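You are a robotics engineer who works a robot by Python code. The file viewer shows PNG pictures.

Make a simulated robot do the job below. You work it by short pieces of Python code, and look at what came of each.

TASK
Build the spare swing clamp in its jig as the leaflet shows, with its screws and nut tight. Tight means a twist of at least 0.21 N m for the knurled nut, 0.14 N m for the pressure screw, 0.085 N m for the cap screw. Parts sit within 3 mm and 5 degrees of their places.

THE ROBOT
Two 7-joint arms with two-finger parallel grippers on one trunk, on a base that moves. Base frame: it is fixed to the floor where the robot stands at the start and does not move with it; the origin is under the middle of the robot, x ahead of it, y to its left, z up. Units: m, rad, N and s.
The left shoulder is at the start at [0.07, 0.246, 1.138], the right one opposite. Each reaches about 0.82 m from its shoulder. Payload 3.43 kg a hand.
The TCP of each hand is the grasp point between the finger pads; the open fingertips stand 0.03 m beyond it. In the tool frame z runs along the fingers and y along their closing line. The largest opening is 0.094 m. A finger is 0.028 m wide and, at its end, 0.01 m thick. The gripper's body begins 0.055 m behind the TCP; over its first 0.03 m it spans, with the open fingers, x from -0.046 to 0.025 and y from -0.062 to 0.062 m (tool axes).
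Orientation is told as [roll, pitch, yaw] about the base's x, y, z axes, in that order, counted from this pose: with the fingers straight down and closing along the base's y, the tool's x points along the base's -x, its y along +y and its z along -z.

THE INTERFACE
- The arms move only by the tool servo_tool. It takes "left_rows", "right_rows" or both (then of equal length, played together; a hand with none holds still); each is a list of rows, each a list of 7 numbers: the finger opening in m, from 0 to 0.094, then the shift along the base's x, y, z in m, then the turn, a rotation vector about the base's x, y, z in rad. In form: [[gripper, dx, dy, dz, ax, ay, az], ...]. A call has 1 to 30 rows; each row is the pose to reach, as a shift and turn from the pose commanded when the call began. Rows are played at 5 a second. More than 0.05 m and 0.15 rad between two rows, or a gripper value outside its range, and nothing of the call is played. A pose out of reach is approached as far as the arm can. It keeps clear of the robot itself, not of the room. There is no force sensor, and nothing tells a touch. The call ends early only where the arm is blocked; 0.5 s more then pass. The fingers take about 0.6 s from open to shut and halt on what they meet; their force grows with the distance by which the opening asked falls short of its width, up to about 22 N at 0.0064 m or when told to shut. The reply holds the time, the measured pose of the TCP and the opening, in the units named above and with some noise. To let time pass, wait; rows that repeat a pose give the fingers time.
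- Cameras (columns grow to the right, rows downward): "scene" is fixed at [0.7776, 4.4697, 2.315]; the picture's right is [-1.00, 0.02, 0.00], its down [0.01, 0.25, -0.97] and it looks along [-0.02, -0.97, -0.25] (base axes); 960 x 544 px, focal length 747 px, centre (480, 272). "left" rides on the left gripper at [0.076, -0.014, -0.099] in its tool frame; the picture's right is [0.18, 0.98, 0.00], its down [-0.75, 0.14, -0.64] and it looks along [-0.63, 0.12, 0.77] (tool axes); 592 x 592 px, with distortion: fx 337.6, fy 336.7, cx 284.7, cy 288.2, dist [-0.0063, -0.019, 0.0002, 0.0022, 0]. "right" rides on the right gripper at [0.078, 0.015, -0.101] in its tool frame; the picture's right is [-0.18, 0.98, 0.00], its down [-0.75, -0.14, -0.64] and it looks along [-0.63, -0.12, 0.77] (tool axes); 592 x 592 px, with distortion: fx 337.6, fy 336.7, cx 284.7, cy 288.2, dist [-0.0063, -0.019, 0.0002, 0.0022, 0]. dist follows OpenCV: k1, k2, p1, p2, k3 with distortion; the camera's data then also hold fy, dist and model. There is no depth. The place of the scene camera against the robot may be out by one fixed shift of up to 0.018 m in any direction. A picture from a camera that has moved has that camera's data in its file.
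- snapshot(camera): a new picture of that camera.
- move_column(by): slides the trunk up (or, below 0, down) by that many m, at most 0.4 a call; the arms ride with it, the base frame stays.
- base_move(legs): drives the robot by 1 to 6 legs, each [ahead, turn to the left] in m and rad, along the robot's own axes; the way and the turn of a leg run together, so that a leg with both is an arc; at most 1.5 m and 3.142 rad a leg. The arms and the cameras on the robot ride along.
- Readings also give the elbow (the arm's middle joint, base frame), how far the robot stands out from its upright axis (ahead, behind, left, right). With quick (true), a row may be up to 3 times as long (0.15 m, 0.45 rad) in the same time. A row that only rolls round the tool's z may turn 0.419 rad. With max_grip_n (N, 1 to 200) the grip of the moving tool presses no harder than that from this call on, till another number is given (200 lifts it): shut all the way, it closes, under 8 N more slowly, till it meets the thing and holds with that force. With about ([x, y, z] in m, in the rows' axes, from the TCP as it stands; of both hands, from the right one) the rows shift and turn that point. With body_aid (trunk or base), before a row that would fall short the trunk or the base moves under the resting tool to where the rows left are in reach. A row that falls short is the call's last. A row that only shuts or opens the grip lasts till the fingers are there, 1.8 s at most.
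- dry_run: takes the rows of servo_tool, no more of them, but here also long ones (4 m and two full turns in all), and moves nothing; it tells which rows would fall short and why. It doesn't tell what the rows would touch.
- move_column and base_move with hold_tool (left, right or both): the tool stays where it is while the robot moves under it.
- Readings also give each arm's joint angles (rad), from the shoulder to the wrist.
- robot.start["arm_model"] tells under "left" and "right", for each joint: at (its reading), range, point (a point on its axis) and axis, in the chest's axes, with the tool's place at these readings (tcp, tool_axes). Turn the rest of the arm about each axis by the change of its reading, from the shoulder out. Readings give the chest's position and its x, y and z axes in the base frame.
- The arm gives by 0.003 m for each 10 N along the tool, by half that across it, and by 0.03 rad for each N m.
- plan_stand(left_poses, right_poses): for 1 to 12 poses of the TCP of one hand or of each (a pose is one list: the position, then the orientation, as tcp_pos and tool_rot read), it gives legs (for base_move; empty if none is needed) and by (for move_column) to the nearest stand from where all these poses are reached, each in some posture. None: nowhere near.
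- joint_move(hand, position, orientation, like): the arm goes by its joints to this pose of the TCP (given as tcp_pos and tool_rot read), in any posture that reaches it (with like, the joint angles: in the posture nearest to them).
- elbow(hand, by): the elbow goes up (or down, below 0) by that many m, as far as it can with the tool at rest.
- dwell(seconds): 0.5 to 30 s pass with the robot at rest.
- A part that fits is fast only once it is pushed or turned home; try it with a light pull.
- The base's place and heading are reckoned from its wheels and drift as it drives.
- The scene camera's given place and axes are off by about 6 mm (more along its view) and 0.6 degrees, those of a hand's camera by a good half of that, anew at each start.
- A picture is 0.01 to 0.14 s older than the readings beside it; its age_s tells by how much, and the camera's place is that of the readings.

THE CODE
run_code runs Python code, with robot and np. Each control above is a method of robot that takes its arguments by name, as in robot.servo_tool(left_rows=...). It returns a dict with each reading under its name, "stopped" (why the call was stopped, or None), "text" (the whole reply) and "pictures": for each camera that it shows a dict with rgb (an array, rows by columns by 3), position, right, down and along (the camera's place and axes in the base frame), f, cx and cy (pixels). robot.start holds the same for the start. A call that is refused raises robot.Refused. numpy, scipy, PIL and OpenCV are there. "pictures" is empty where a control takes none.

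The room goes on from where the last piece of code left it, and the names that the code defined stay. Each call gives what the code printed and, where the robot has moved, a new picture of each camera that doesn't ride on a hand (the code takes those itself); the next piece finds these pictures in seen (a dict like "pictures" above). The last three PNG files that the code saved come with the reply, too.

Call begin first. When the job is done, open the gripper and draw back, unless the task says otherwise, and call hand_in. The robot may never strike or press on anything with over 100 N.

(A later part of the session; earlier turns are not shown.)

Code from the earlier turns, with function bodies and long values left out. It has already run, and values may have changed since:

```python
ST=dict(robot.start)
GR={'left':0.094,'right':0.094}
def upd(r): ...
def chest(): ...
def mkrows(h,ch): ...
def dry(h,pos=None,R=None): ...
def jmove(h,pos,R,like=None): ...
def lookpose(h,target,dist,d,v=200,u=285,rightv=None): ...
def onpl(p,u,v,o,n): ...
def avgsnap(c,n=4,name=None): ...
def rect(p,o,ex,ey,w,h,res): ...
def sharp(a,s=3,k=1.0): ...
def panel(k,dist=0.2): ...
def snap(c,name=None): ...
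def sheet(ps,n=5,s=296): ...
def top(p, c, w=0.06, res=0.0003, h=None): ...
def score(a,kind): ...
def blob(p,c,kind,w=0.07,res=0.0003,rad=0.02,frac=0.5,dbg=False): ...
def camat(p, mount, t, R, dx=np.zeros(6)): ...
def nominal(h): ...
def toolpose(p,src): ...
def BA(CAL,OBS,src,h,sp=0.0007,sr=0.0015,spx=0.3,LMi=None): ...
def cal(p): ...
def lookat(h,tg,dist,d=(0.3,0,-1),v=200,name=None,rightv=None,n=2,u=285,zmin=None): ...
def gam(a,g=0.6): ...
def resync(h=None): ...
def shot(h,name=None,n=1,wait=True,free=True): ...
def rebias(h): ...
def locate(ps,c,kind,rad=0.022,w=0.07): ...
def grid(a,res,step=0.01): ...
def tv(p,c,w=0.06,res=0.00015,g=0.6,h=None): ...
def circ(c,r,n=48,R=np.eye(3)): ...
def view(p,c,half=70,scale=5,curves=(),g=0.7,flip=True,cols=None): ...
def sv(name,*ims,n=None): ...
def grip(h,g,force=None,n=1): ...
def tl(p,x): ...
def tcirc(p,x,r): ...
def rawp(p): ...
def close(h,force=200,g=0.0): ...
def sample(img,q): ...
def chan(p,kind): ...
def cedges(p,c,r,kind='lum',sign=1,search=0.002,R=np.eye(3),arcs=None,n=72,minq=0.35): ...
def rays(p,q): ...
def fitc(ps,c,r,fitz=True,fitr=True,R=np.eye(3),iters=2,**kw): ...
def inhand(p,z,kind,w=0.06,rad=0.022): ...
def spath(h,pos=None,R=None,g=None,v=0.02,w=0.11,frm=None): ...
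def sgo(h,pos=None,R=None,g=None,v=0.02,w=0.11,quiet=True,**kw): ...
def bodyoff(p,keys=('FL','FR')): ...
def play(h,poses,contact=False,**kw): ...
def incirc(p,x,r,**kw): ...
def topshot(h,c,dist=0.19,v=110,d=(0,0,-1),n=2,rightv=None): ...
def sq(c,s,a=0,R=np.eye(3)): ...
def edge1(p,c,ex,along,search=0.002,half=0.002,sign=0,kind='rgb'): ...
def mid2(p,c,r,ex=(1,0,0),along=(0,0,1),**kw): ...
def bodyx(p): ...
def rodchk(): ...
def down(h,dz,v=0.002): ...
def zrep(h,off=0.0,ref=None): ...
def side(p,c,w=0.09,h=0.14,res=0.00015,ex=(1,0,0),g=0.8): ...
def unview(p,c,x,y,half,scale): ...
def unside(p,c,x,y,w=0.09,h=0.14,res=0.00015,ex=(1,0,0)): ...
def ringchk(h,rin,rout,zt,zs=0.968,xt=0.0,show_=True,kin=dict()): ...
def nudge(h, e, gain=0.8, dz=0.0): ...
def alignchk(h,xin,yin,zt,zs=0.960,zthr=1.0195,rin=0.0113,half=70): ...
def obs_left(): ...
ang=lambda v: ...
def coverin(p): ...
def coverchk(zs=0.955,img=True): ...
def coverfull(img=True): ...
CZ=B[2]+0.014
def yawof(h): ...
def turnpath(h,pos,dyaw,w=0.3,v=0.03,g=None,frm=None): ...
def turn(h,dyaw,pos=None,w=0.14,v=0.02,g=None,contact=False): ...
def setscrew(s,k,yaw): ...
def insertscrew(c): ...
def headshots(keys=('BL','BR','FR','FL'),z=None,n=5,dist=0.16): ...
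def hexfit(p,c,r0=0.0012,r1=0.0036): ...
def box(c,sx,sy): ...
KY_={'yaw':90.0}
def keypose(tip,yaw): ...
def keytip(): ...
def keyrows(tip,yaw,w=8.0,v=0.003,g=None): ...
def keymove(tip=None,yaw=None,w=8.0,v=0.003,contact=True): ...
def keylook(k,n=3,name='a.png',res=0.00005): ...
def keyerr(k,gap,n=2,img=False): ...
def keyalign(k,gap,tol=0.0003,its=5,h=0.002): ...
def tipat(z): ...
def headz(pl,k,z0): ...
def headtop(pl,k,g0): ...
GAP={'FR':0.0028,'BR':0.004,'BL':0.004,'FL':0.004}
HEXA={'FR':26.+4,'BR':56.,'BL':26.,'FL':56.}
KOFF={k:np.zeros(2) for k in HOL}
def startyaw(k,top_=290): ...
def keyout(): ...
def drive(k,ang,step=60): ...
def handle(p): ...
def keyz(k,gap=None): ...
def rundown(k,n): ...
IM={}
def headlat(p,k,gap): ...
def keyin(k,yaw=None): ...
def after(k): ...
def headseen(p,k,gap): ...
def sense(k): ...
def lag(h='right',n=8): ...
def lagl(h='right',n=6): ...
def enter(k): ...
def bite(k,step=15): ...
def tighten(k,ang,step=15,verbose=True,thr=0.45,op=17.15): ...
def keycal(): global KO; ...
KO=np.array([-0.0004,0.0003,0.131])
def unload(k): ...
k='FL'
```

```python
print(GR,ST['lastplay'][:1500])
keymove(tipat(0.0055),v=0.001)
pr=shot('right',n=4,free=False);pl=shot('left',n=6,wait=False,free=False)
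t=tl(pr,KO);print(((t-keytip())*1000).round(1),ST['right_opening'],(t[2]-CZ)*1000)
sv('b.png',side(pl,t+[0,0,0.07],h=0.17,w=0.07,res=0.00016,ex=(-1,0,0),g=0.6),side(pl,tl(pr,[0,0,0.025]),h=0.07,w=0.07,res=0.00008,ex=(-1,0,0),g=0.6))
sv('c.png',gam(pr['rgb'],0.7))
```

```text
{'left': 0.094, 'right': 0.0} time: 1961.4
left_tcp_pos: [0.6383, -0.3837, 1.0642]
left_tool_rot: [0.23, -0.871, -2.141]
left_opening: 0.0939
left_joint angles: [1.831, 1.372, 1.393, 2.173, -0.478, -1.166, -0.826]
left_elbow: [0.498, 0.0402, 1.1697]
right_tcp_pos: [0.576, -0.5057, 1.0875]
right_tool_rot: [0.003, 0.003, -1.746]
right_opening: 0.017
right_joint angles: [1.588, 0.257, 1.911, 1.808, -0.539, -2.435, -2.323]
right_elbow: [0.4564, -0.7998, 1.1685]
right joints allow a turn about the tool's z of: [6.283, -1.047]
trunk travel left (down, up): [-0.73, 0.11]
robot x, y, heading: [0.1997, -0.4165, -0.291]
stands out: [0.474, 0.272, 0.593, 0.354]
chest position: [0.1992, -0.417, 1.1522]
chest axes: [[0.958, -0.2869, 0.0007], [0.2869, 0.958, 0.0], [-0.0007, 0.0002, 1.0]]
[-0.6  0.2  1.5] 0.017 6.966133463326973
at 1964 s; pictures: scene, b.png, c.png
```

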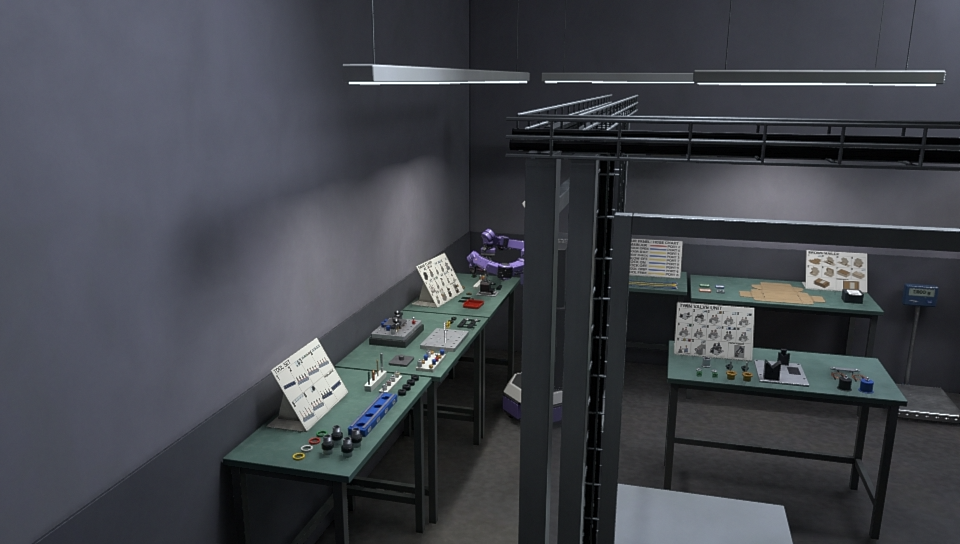

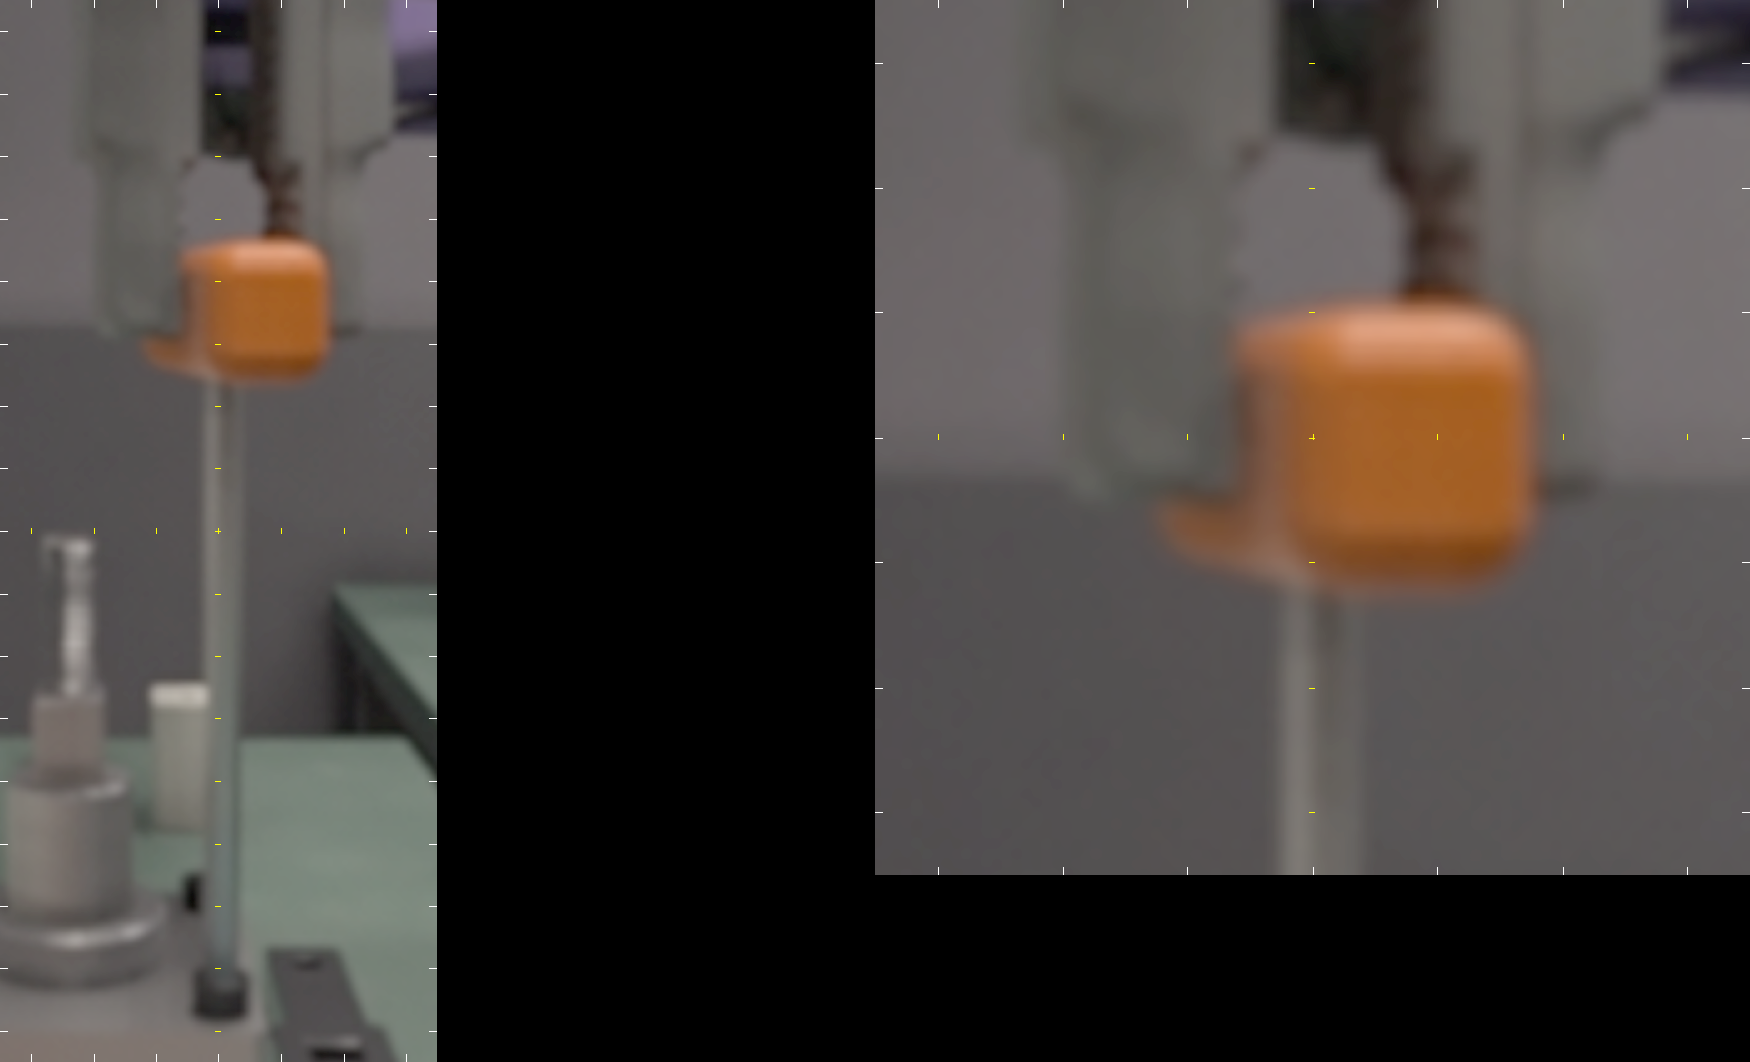

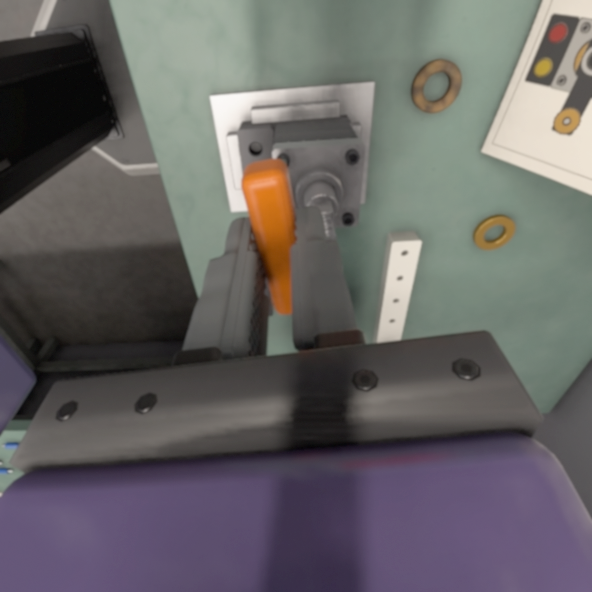

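```python
print(grip('right',0.0,force=4));upd(robot.dwell(seconds=1.0));print(ST['right_opening'])
keymove(tipat(-0.003),v=0.001);upd(robot.dwell(seconds=1.0))
z,p=keyz(k)
pl=shot('left',n=6,wait=False,free=False)
sv('b.png',side(pl,tl(p,KO)+[0,0,0.07],h=0.17,w=0.07,res=0.00016,ex=(-1,0,0),g=0.6),side(pl,tl(p,[0,0,0.025]),h=0.07,w=0.07,res=0.00008,ex=(-1,0,0),g=0.6))
```

```text
0.0175
0.0176
  yaw 276.0 tip z 0.5 cmd -3.0 dxy [-0.9  0.8] open 0.0177 dyaw 0.11 handle 0.46
at 1969 s; pictures: scene, b.png
```

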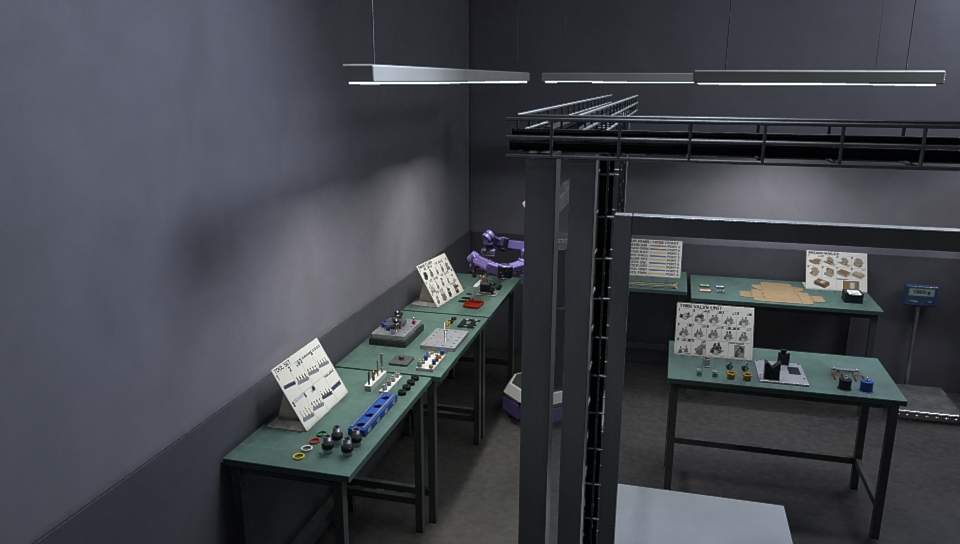

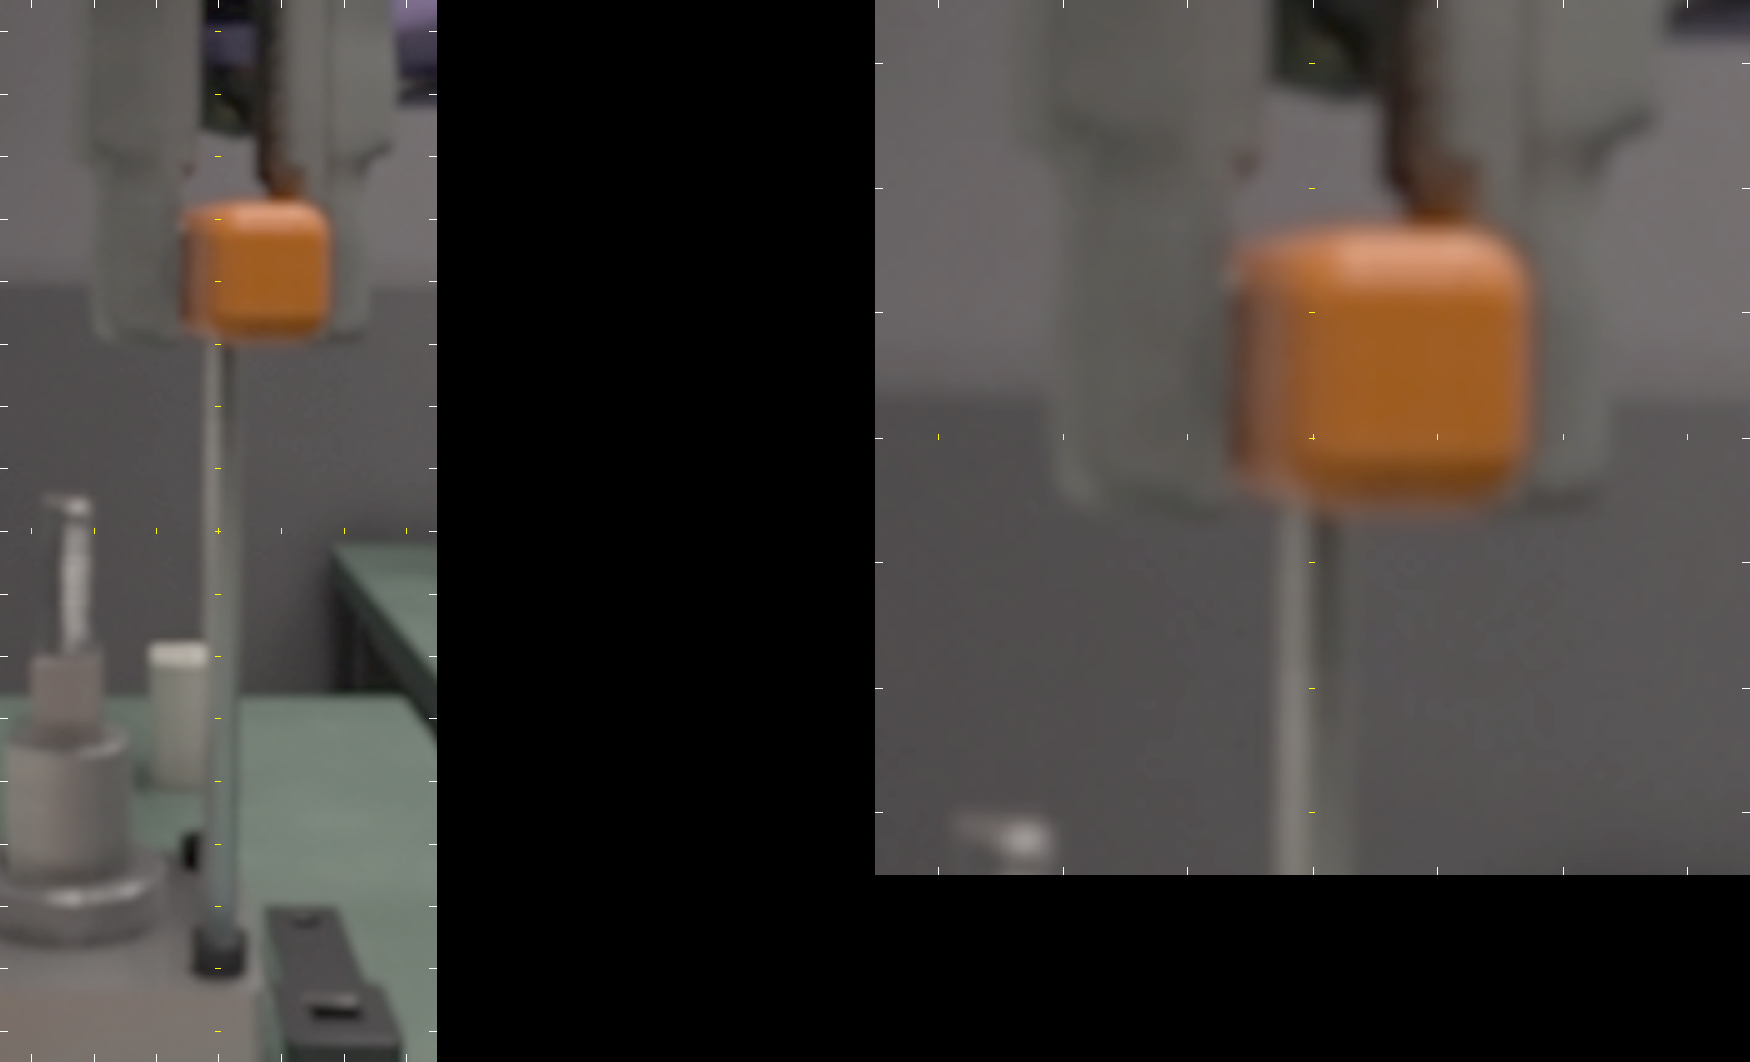

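```python
keymove(tipat(-0.0045),v=0.001);upd(robot.dwell(seconds=1.0));z,p=keyz(k)
keymove(tipat(z-0.0015),v=0.001);print(close('right'));z,p=keyz(k)
KO=KO+[0,0,z-0.0019];print(KO);keymove(tipat(GAP[k]-0.0008),v=0.001);keyz(k)
r=tighten(k,int((KY_['yaw']+90)//8*8),8,thr=1.0,op=17.7);after(k);print(r,lagl(n=3))
sv('b.png',IM[k])
```

```text
yaw 276.0 tip z -1.3 cmd -4.5 dxy [-0.4  1.2] open 0.0175 dyaw 0.1 handle 0.15
0.017
  yaw 276.0 tip z -1.1 cmd -2.8 dxy [-0.3  0.7] open 0.017 dyaw 0.07 handle 0.15
[-0.0004  0.0003  0.128 ]
  yaw 276.0 tip z 2.0 cmd -0.0 dxy [-0.2  0.3] open 0.017 dyaw 0.09 handle 0.14
(268.0, 17.0, 0.14, 0.11, 1.2) (260.0, 17.0, -0.0, -0.03, 1.2) (252.0, 17.0, -0.05, -0.05, 1.9) (244.0, 17.0, -0.12, -0.03, 1.2) (236.0, 17.0, -0.21, -0.01, 1.4) (228.0, 17.0, -0.21, 0.09, 2.1) (220.0, 17.0, -0.23, -0.05, 2.0) (212.0, 17.0, -0.28, -0.03, 2.1) (204.0, 17.0, -0.31, -0.04, 1.6) (196.0, 17.0, -0.32, -0.09, 1.1) (188.0, 17.0, -0.36, 0.05, 1.5) (180.0, 17.0, 0.07, -0.02, 1.8) (172.0, 17.0, 0.04, -0.06, 1.0) (164.0, 17.0, 0.11, -0.11, 1.6) (156.0, 17.0, 0.17, -0.05, 1.5) (148.0, 17.0, 0.34, -0.03, 1.9) (140.0, 17.0, 0.36, -0.08, 1.4) (132.0, 17.0, 0.41, -0.1, 1.0) (124.0, 17.0, 0.44, 0.09, 1.0) (116.0, 17.0, 0.43, 0.03, 1.2) (108.0, 17.0, 0.42, 0.02, 1.3) (100.0, 17.0, 0.43, 0.01, 0.7) (92.0, 17.0, 0.43, -0.01, 1.2) (84.0, 17.0, 0.45, 0.01, 1.6) (76.0, 17.0, 0.42, -0.06, 1.5) (68.0, 17.0, 0.47, 0.06, 0.9) (60.0, 17.0, 0.49, 0.14, 1.5) (52.0, 17.0, 0.4, -0.15, 1.4) (44.0, 17.0, 0.4, -0.06, 1.0) (36.0, 17.0, 0.35, 0.09, 1.8) (28.0, 17.0, 0.26, 0.27, 1.4) (20.0, 17.0, 0.25, 0.05, 1.8) (12.0, 17.0, 0.2, 0.36, 1.7) (4.0, 17.0, 0.16, -0.09, 1.6) (-4.0, 17.0, 0.16, 0.21, 1.6) (-12.0, 17.0, 0.13, 0.09, 2.2) (-20.0, 17.0, 0.09, 0.04, 0.6) (-28.0, 17.0, -0.01, -0.04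, 1.1) (-36.0, 17.0, -0.05, -0.08, 0.9) (-44.0, 17.1, -0.15, 0.07, 1.5) (-52.0, 17.1, -0.19, -0.04, 1.3) (-60.0, 17.1, -0.21, 0.03, 1.0) (-68.0, 17.4, -0.3, 0.07, 0.9) (-76.0, 17.4, -0.34, 0.08, 0.8) (-84.0, 17.4, -0.47, -0.08, 0.9) 
FL head [np.float64(3.94), np.float64(3.18), np.float64(2.3), 1.15, 0.43] gap est 0
False [[-0.15, -0.15, -0.21], [17.4, 17.4, 17.4]]
at 2034 s; pictures: scene, b.png
```

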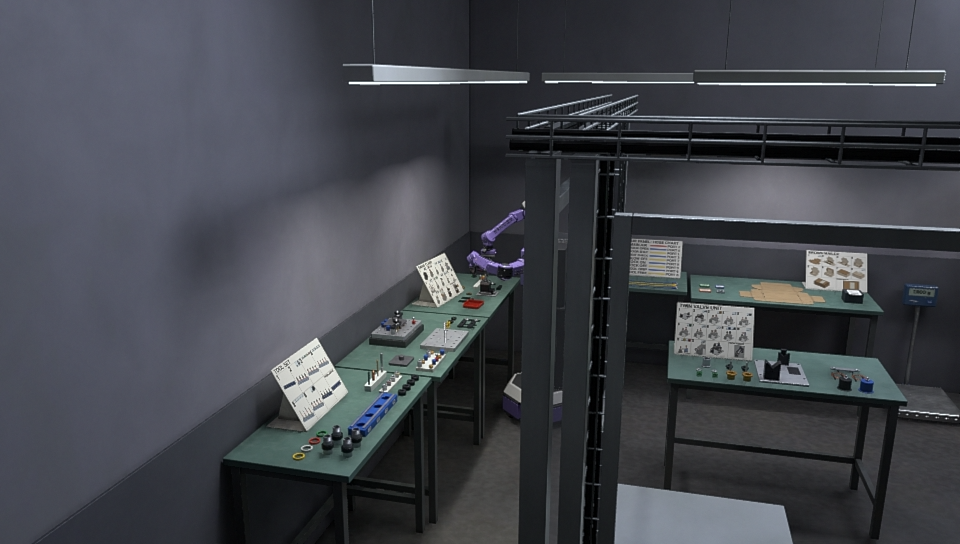

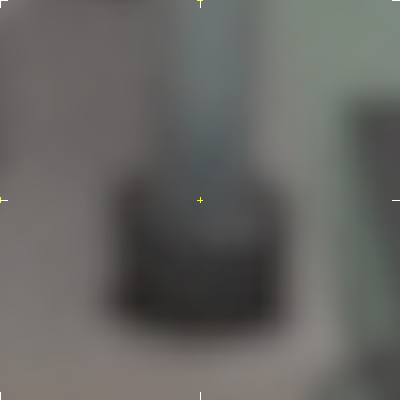

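```python
keymove(None,KY_['yaw']-6,w=2);print(lagl(n=2),sense(k))
for i in range(8):
    keymove(None,KY_['yaw']+1.5,w=1.5);r=sense(k);print(r)
    if r[2]>-0.02 and r[1]<17.45:break
```

```text
[[0.4, 0.06], [17.4, 17.4]] (-90.0, 17.4, -0.45, 0.11, 1.0)
(-88.5, 17.1, -0.23, -0.38, 1.1)
(-87.0, 17.0, -0.07, -0.22, 1.0)
(-85.5, 17.0, -0.05, 0.06, 1.7)
(-84.0, 17.0, -0.01, -0.01, 0.9)
at 2041 s; pictures: scene
```

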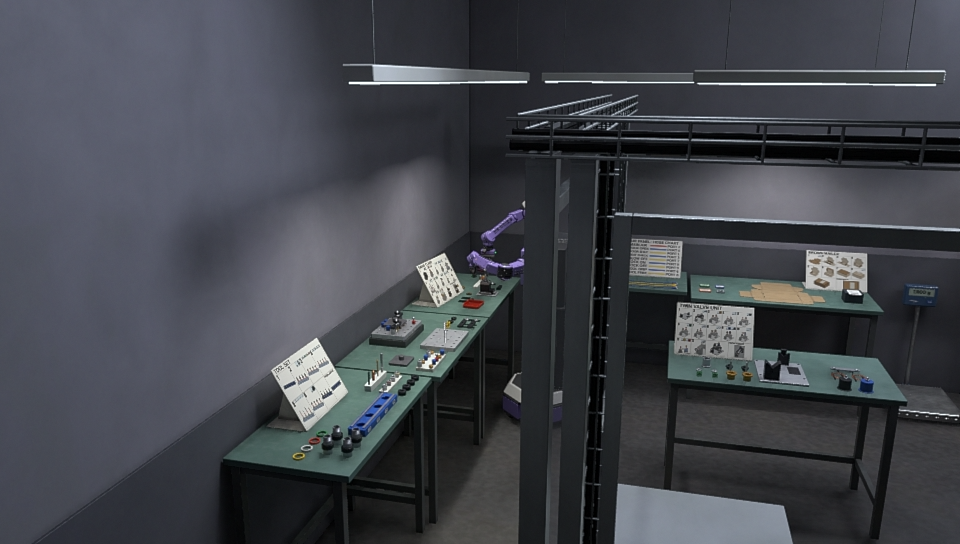

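```python
keymove(None,-85.5,w=1.5)
for dz in (0.002,0.002,0.002,0.003):
    keymove(keytip()+[0,0,dz],v=0.001);print(sense(k))
keymove(tipat(0.03),v=0.003);print(sense(k))
s1,s2,zs=keycal()
```

```text
(-85.5, 17.0, -0.03, 0.03, 2.9)
(-85.5, 17.0, -0.04, 0.01, 5.8)
(-85.5, 17.0, -0.03, -0.03, 8.0)
(-85.5, 17.0, -0.0, -0.02, 10.9)
(-85.5, 17.0, -0.06, -0.04, 32.5)
270 [0.4  4.68] [1.98 2.33] 4.03
180 [0.71 3.24] [0.64 3.09] 4.18
90 [0.2  4.69] [-0.58  6.35] 3.29
0 [1.29 3.26] [1.17 3.07] 4.43
low [-0.29  0.1   0.65] high [-0.27  1.28  0.8 ] z [4.03 4.18 3.29 4.43]
at 2072 s; pictures: scene, a.png
```

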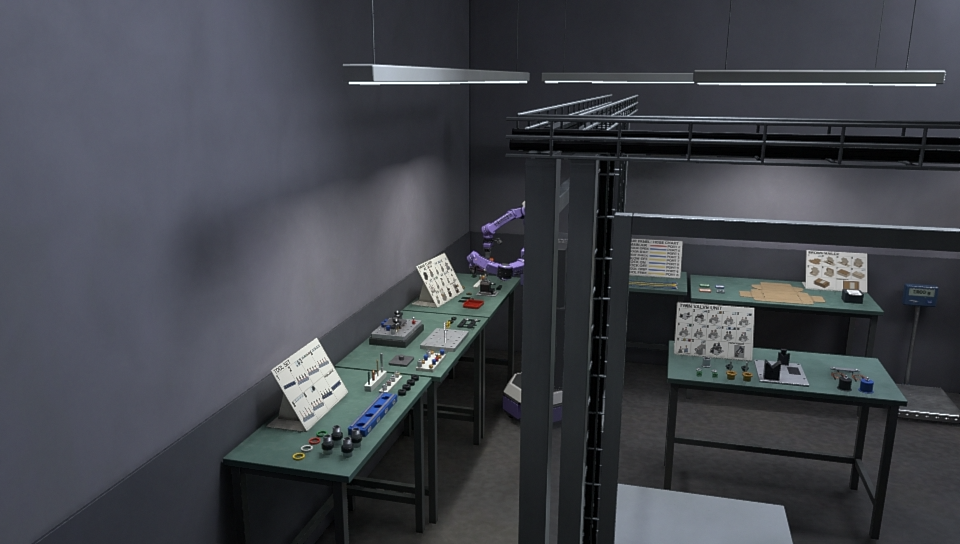

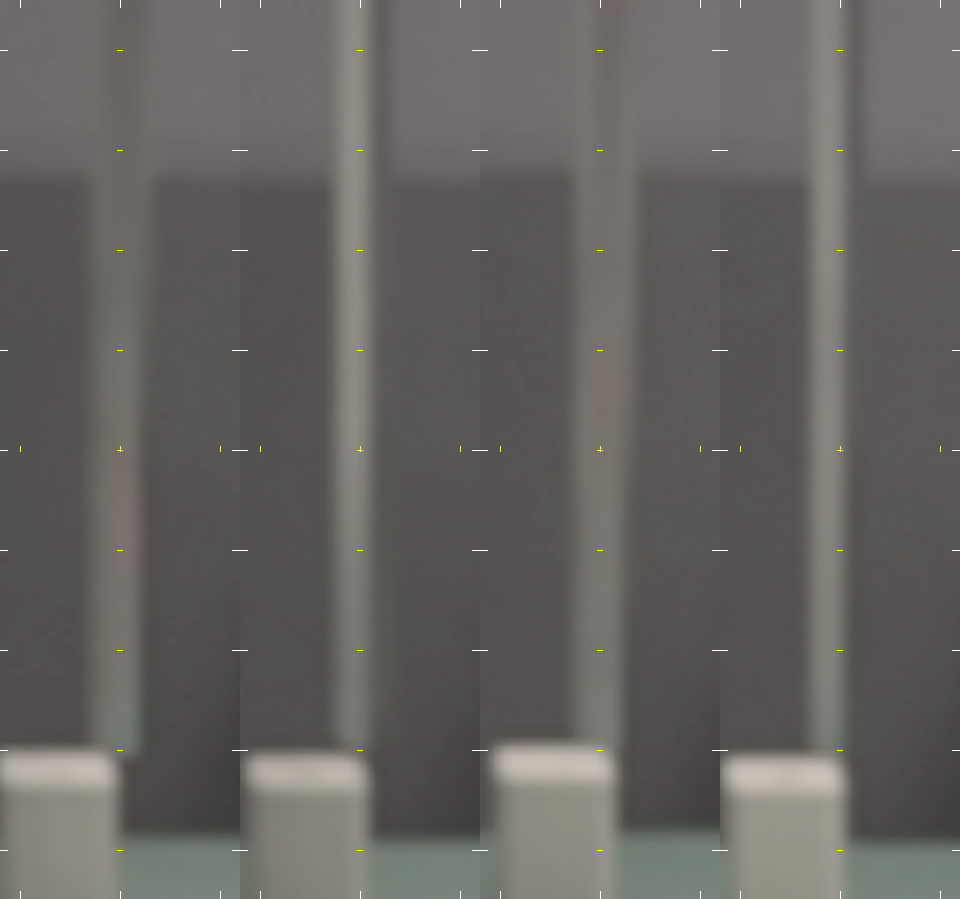

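```python
KO=np.array([-0.0007,0.0003,0.1284])
keymove(tipat(0.024),v=0.005)
k='FR';GAP[k]=0.0003;KOFF[k]=np.array([0.0004,0.0002]);HEXA[k]=(-3.5+1)%60
if enter(k):
    print(sense(k))
    for i in range(8):
        keymove(None,KY_['yaw']-2,w=2);r=sense(k);print(r)
        if r[1]>17.45 :break
pr,pl,ims=keylook(k)
```

```text
key err [-0.55 -0.17] q 0.107 head-model [ 0.02 -0.49] cmd [0.4 0.2] tip above head 4.6
  key err [-1.22  0.13] q 0.18 head-model [ 0.18 -0.6 ] cmd [0.84 0.34] tip above head 4.5
  key err [ 0.6  -0.37] q 0.171 head-model [ 0.17 -0.36] cmd [1.82 0.23] tip above head 3.7
  key err [-0.69 -0.4 ] q 0.184 head-model [ 0.79 -0.14] cmd [1.33 0.53] tip above head 3.0
  yaw 237.5 tip z 3.6 cmd 0.8 dxy [-0.3 -0.8] open 0.017 dyaw -0.0 handle 0.01
searching
  yaw 237.5 tip z 4.1 cmd 0.8 dxy [-1.4 -0.5] open 0.017 dyaw 0.11 handle 0.03
  yaw 237.5 tip z 2.8 cmd 0.8 dxy [-0.7 -1.5] open 0.017 dyaw 0.16 handle 0.03
  yaw 237.5 tip z 2.3 cmd -0.5 dxy [-0.7 -1.4] open 0.017 dyaw 0.16 handle 0.0
(237.5, 17.0, -0.01, 0.16, 2.2)
(235.5, 17.0, 0.01, 0.09, 3.7)
(233.5, 17.0, -0.02, 0.12, 3.6)
(231.5, 17.0, 0.01, 0.25, 3.7)
(229.5, 17.0, -0.03, 0.29, 3.0)
(227.5, 17.0, -0.03, 0.13, 3.4)
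(225.5, 17.0, -0.06, 0.13, 4.2)
(223.5, 17.0, -0.07, 0.24, 4.1)
(221.5, 17.0, -0.08, 0.22, 3.4)
tip-hole meas [ 0.7 -0.7  3.4] cmd [ 1.2  0.6 -0.5] yaw 221.5 open 0.017
at 2111 s; pictures: scene, a.png
```

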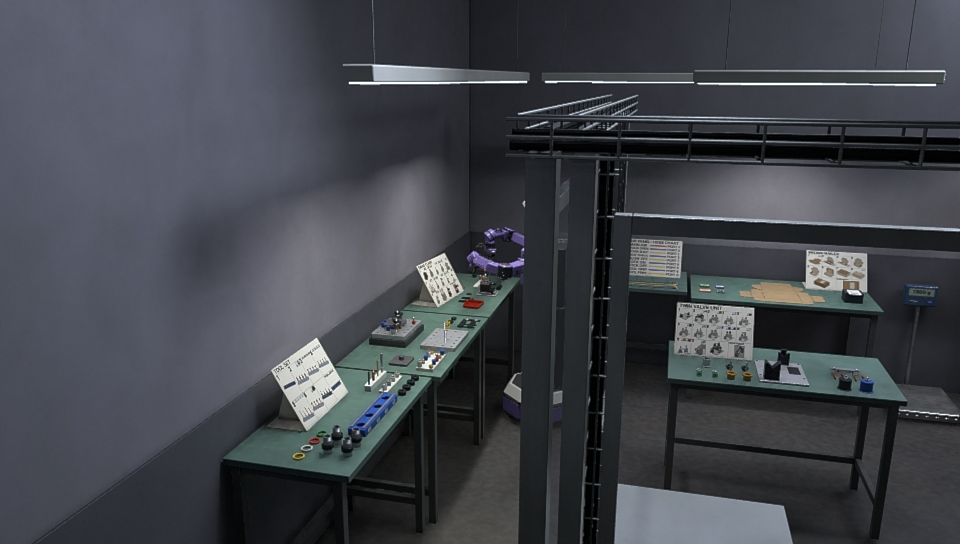

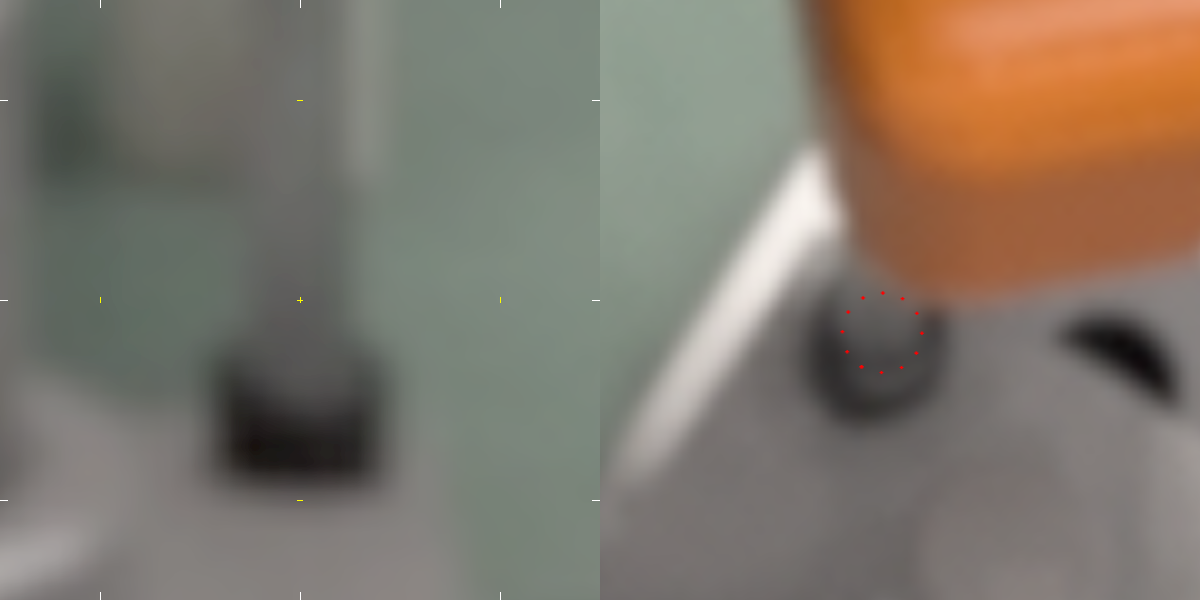

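```python
keymove(keytip()+[-0.0004,-0.0006,0],v=0.001)
keymove(None,192,w=4);print(sense(k))
for i in range(14):
    keymove(None,KY_['yaw']-2,w=2);r=sense(k);print(r)
    if r[1]>17.35 :break
```

```text
(192, 17.0, -0.36, 0.18, 3.9)
(190, 17.0, -0.38, 0.14, 2.5)
(188, 17.0, -0.36, 0.03, 2.4)
(186, 17.0, -0.28, 0.11, 1.7)
(184, 17.0, -0.26, 0.17, 1.1)
(182, 17.0, -0.11, 0.15, 2.0)
(180, 17.0, 0.12, 0.1, 1.1)
(178, 17.0, 0.2, 0.1, 1.5)
(176, 17.0, 0.18, 0.42, 1.3)
(174, 17.0, 0.04, 0.87, 1.4)
(172, 17.8, -0.64, 1.11, 1.6)
at 2126 s; pictures: scene
```

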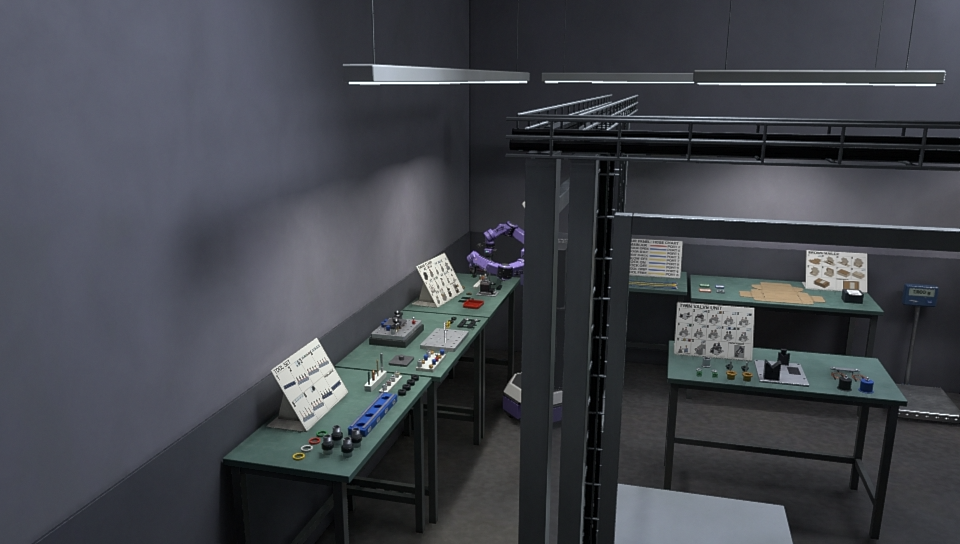

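```python
keymove(None,182.5,w=1.5);print(sense(k))
for dz in (0.003,0.003,0.003):
    keymove(keytip()+[0,0,dz],v=0.001);print(sense(k))
keymove(tipat(0.03),v=0.003)
keymove(None,90,contact=False)
keymove(np.r_[keytip()[0],-0.09,CZ+0.03],v=0.008,contact=False)
KB=np.array([0.461,-0.3767,0.912])
keymove(np.r_[KB[0],-0.2,CZ+0.02],v=0.012,contact=False);keymove(KB+[0,0,0.03],v=0.012,contact=False)
pr=shot('right',n=4,free=False);t=tl(pr,KO);print(((t-keytip())*1000).round(1))
sv('a.png',view(pr,KB,40,10,[circ(t,0.0027,24),circ(KB,0.004,24),circ(np.r_[t[:2],KB[2]],0.0027,24)]),gam(pr['rgb'],0.7))
```

```text
(182.5, 17.0, -0.17, -0.2, 2.2)
(182.5, 17.0, -0.17, -0.15, 3.7)
(182.5, 17.0, -0.14, -0.21, 8.0)
(182.5, 17.0, 0.01, -0.2, 10.6)
[-1.  -0.   1.9]
at 2147 s; pictures: scene, a.png
```

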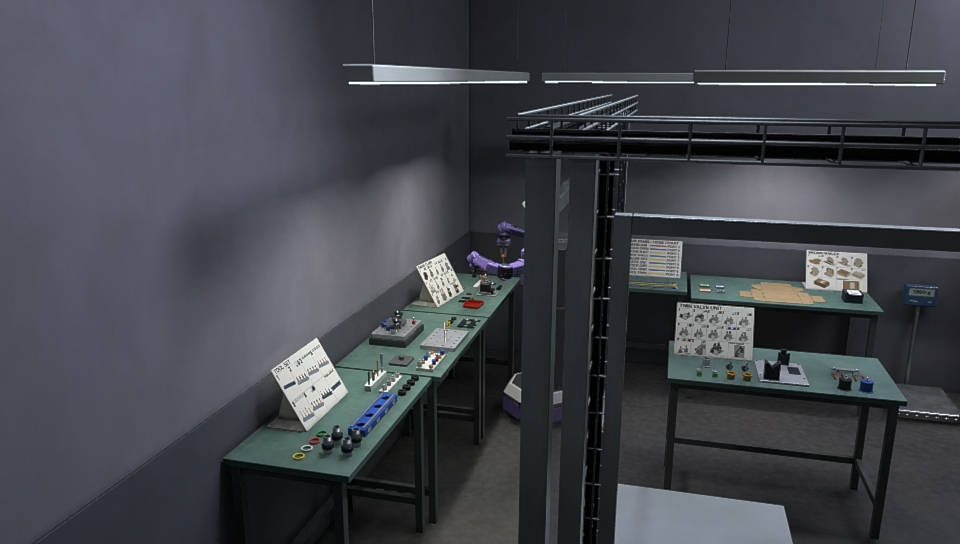

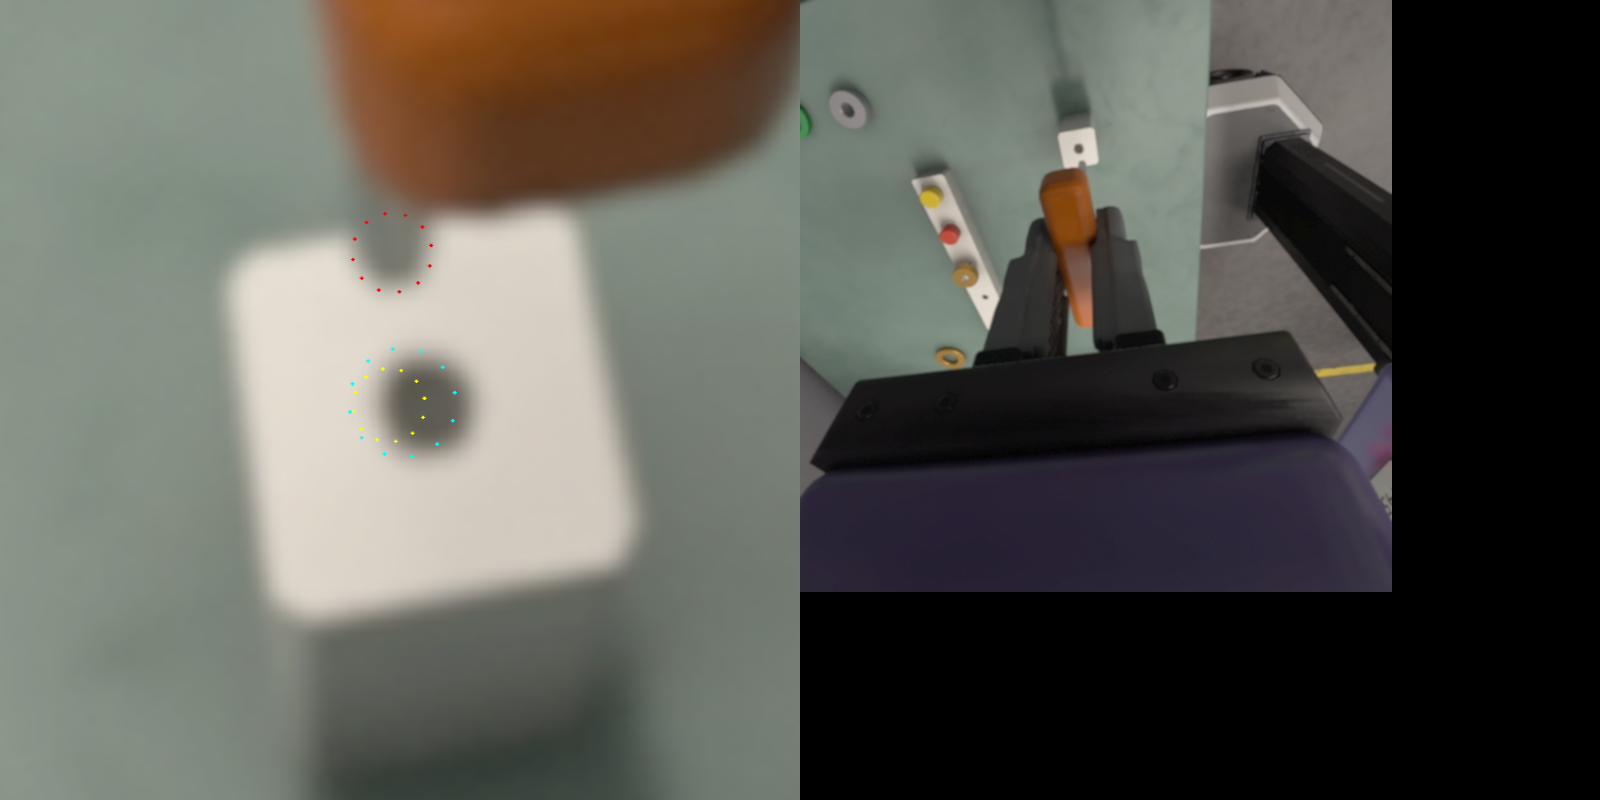

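```python
def blockerr(n=3):
    p=shot('right',n=n,free=False);t=tl(p,KO)
    d=p['position']-KB;a0=np.degrees(np.arctan2(d[1],d[0]))
    f=fitc(p,KBm[0],0.0036,sign=1,fitz=False,fitr=False,arcs=[(a0-100,a0+100)],search=0.0025,n=96)
    KBm[0]=f[0].copy();e=(t-f[0]);print('hole',f[0].round(4),'q',f[2],'err',(e*1000).round(2));return e,p,t
KBm=[KB+[0.0018,-0.0005,0]]
for hgt in (0.02,0.012,0.008):
    e,p,t=blockerr();keymove(np.r_[keytip()[:2]-e[:2]*0.9,KB[2]+hgt],v=0.003,contact=False)
e,p,t=blockerr()
sv('a.png',view(p,KB,30,12,[circ(t,0.0027,24),circ(KBm[0],0.0036,24),circ(np.r_[t[:2],KB[2]],0.0027,24)]))
```

```text
hole [ 0.4629 -0.3769  0.912 ] q 0.166 err [-2.9   0.26 31.86]
hole [ 0.4623 -0.3775  0.912 ] q 0.15 err [ 0.47  0.11 22.06]
hole [ 0.4622 -0.3765  0.912 ] q 0.144 err [-0.2  -0.47 14.47]
hole [ 0.4622 -0.3772  0.912 ] q 0.162 err [-0.17  0.37 10.15]
at 2152 s; pictures: scene, a.png
```

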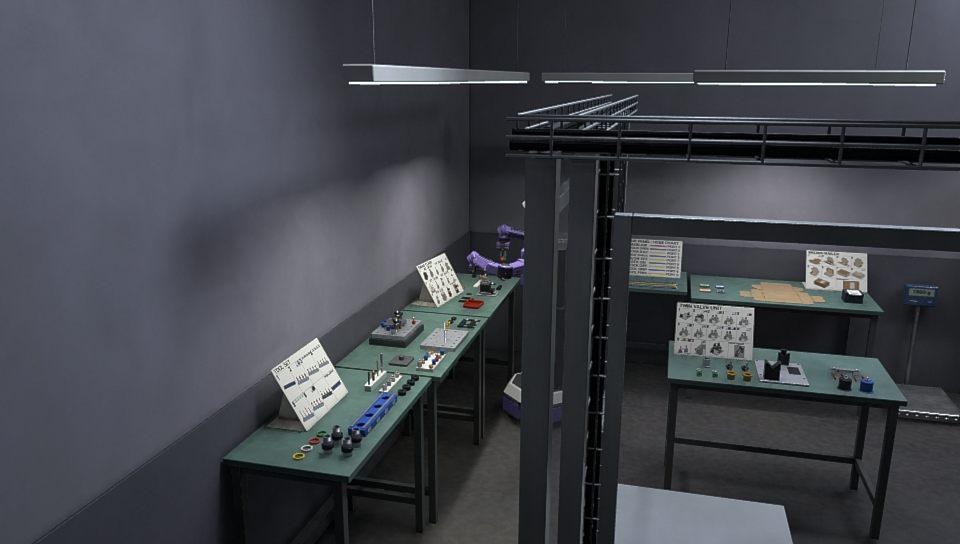

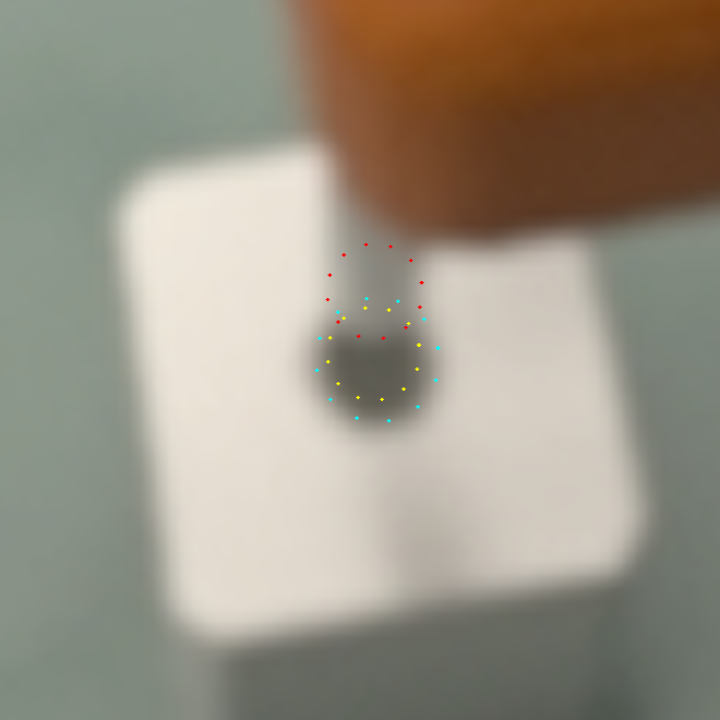

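```python
okk=True
for zt in (0.905,0.895,0.88,0.868,0.8635):
    keymove(np.r_[keytip()[:2],zt-0.002],v=0.002);p=shot('right',free=False);t=tl(p,KO);e=(t-keytip())*1000;print(zt,t.round(4),e.round(1),handle(p))
    if e[2]>3.6: okk=False;break
sv('a.png',view(p,KB,60,7,[circ(KBm[0],0.0036,24)]),gam(shot('left',wait=False,free=False)['rgb'],0.7))
```

```text
0.905 [ 0.463  -0.376   0.9048] [-0.4  0.6  1.8] 0.49
0.895 [ 0.4627 -0.3766  0.8955] [-0.6  0.   2.5] 0.46
0.88 [ 0.463  -0.3767  0.88  ] [-0.4 -0.1  2. ] 0.32
0.868 [ 0.4615 -0.3765  0.8674] [-1.8  0.1  1.4] 0.34
0.8635 [ 0.4625 -0.3768  0.8641] [-0.8 -0.2  2.6] 0.33
at 2163 s; pictures: scene, a.png
```

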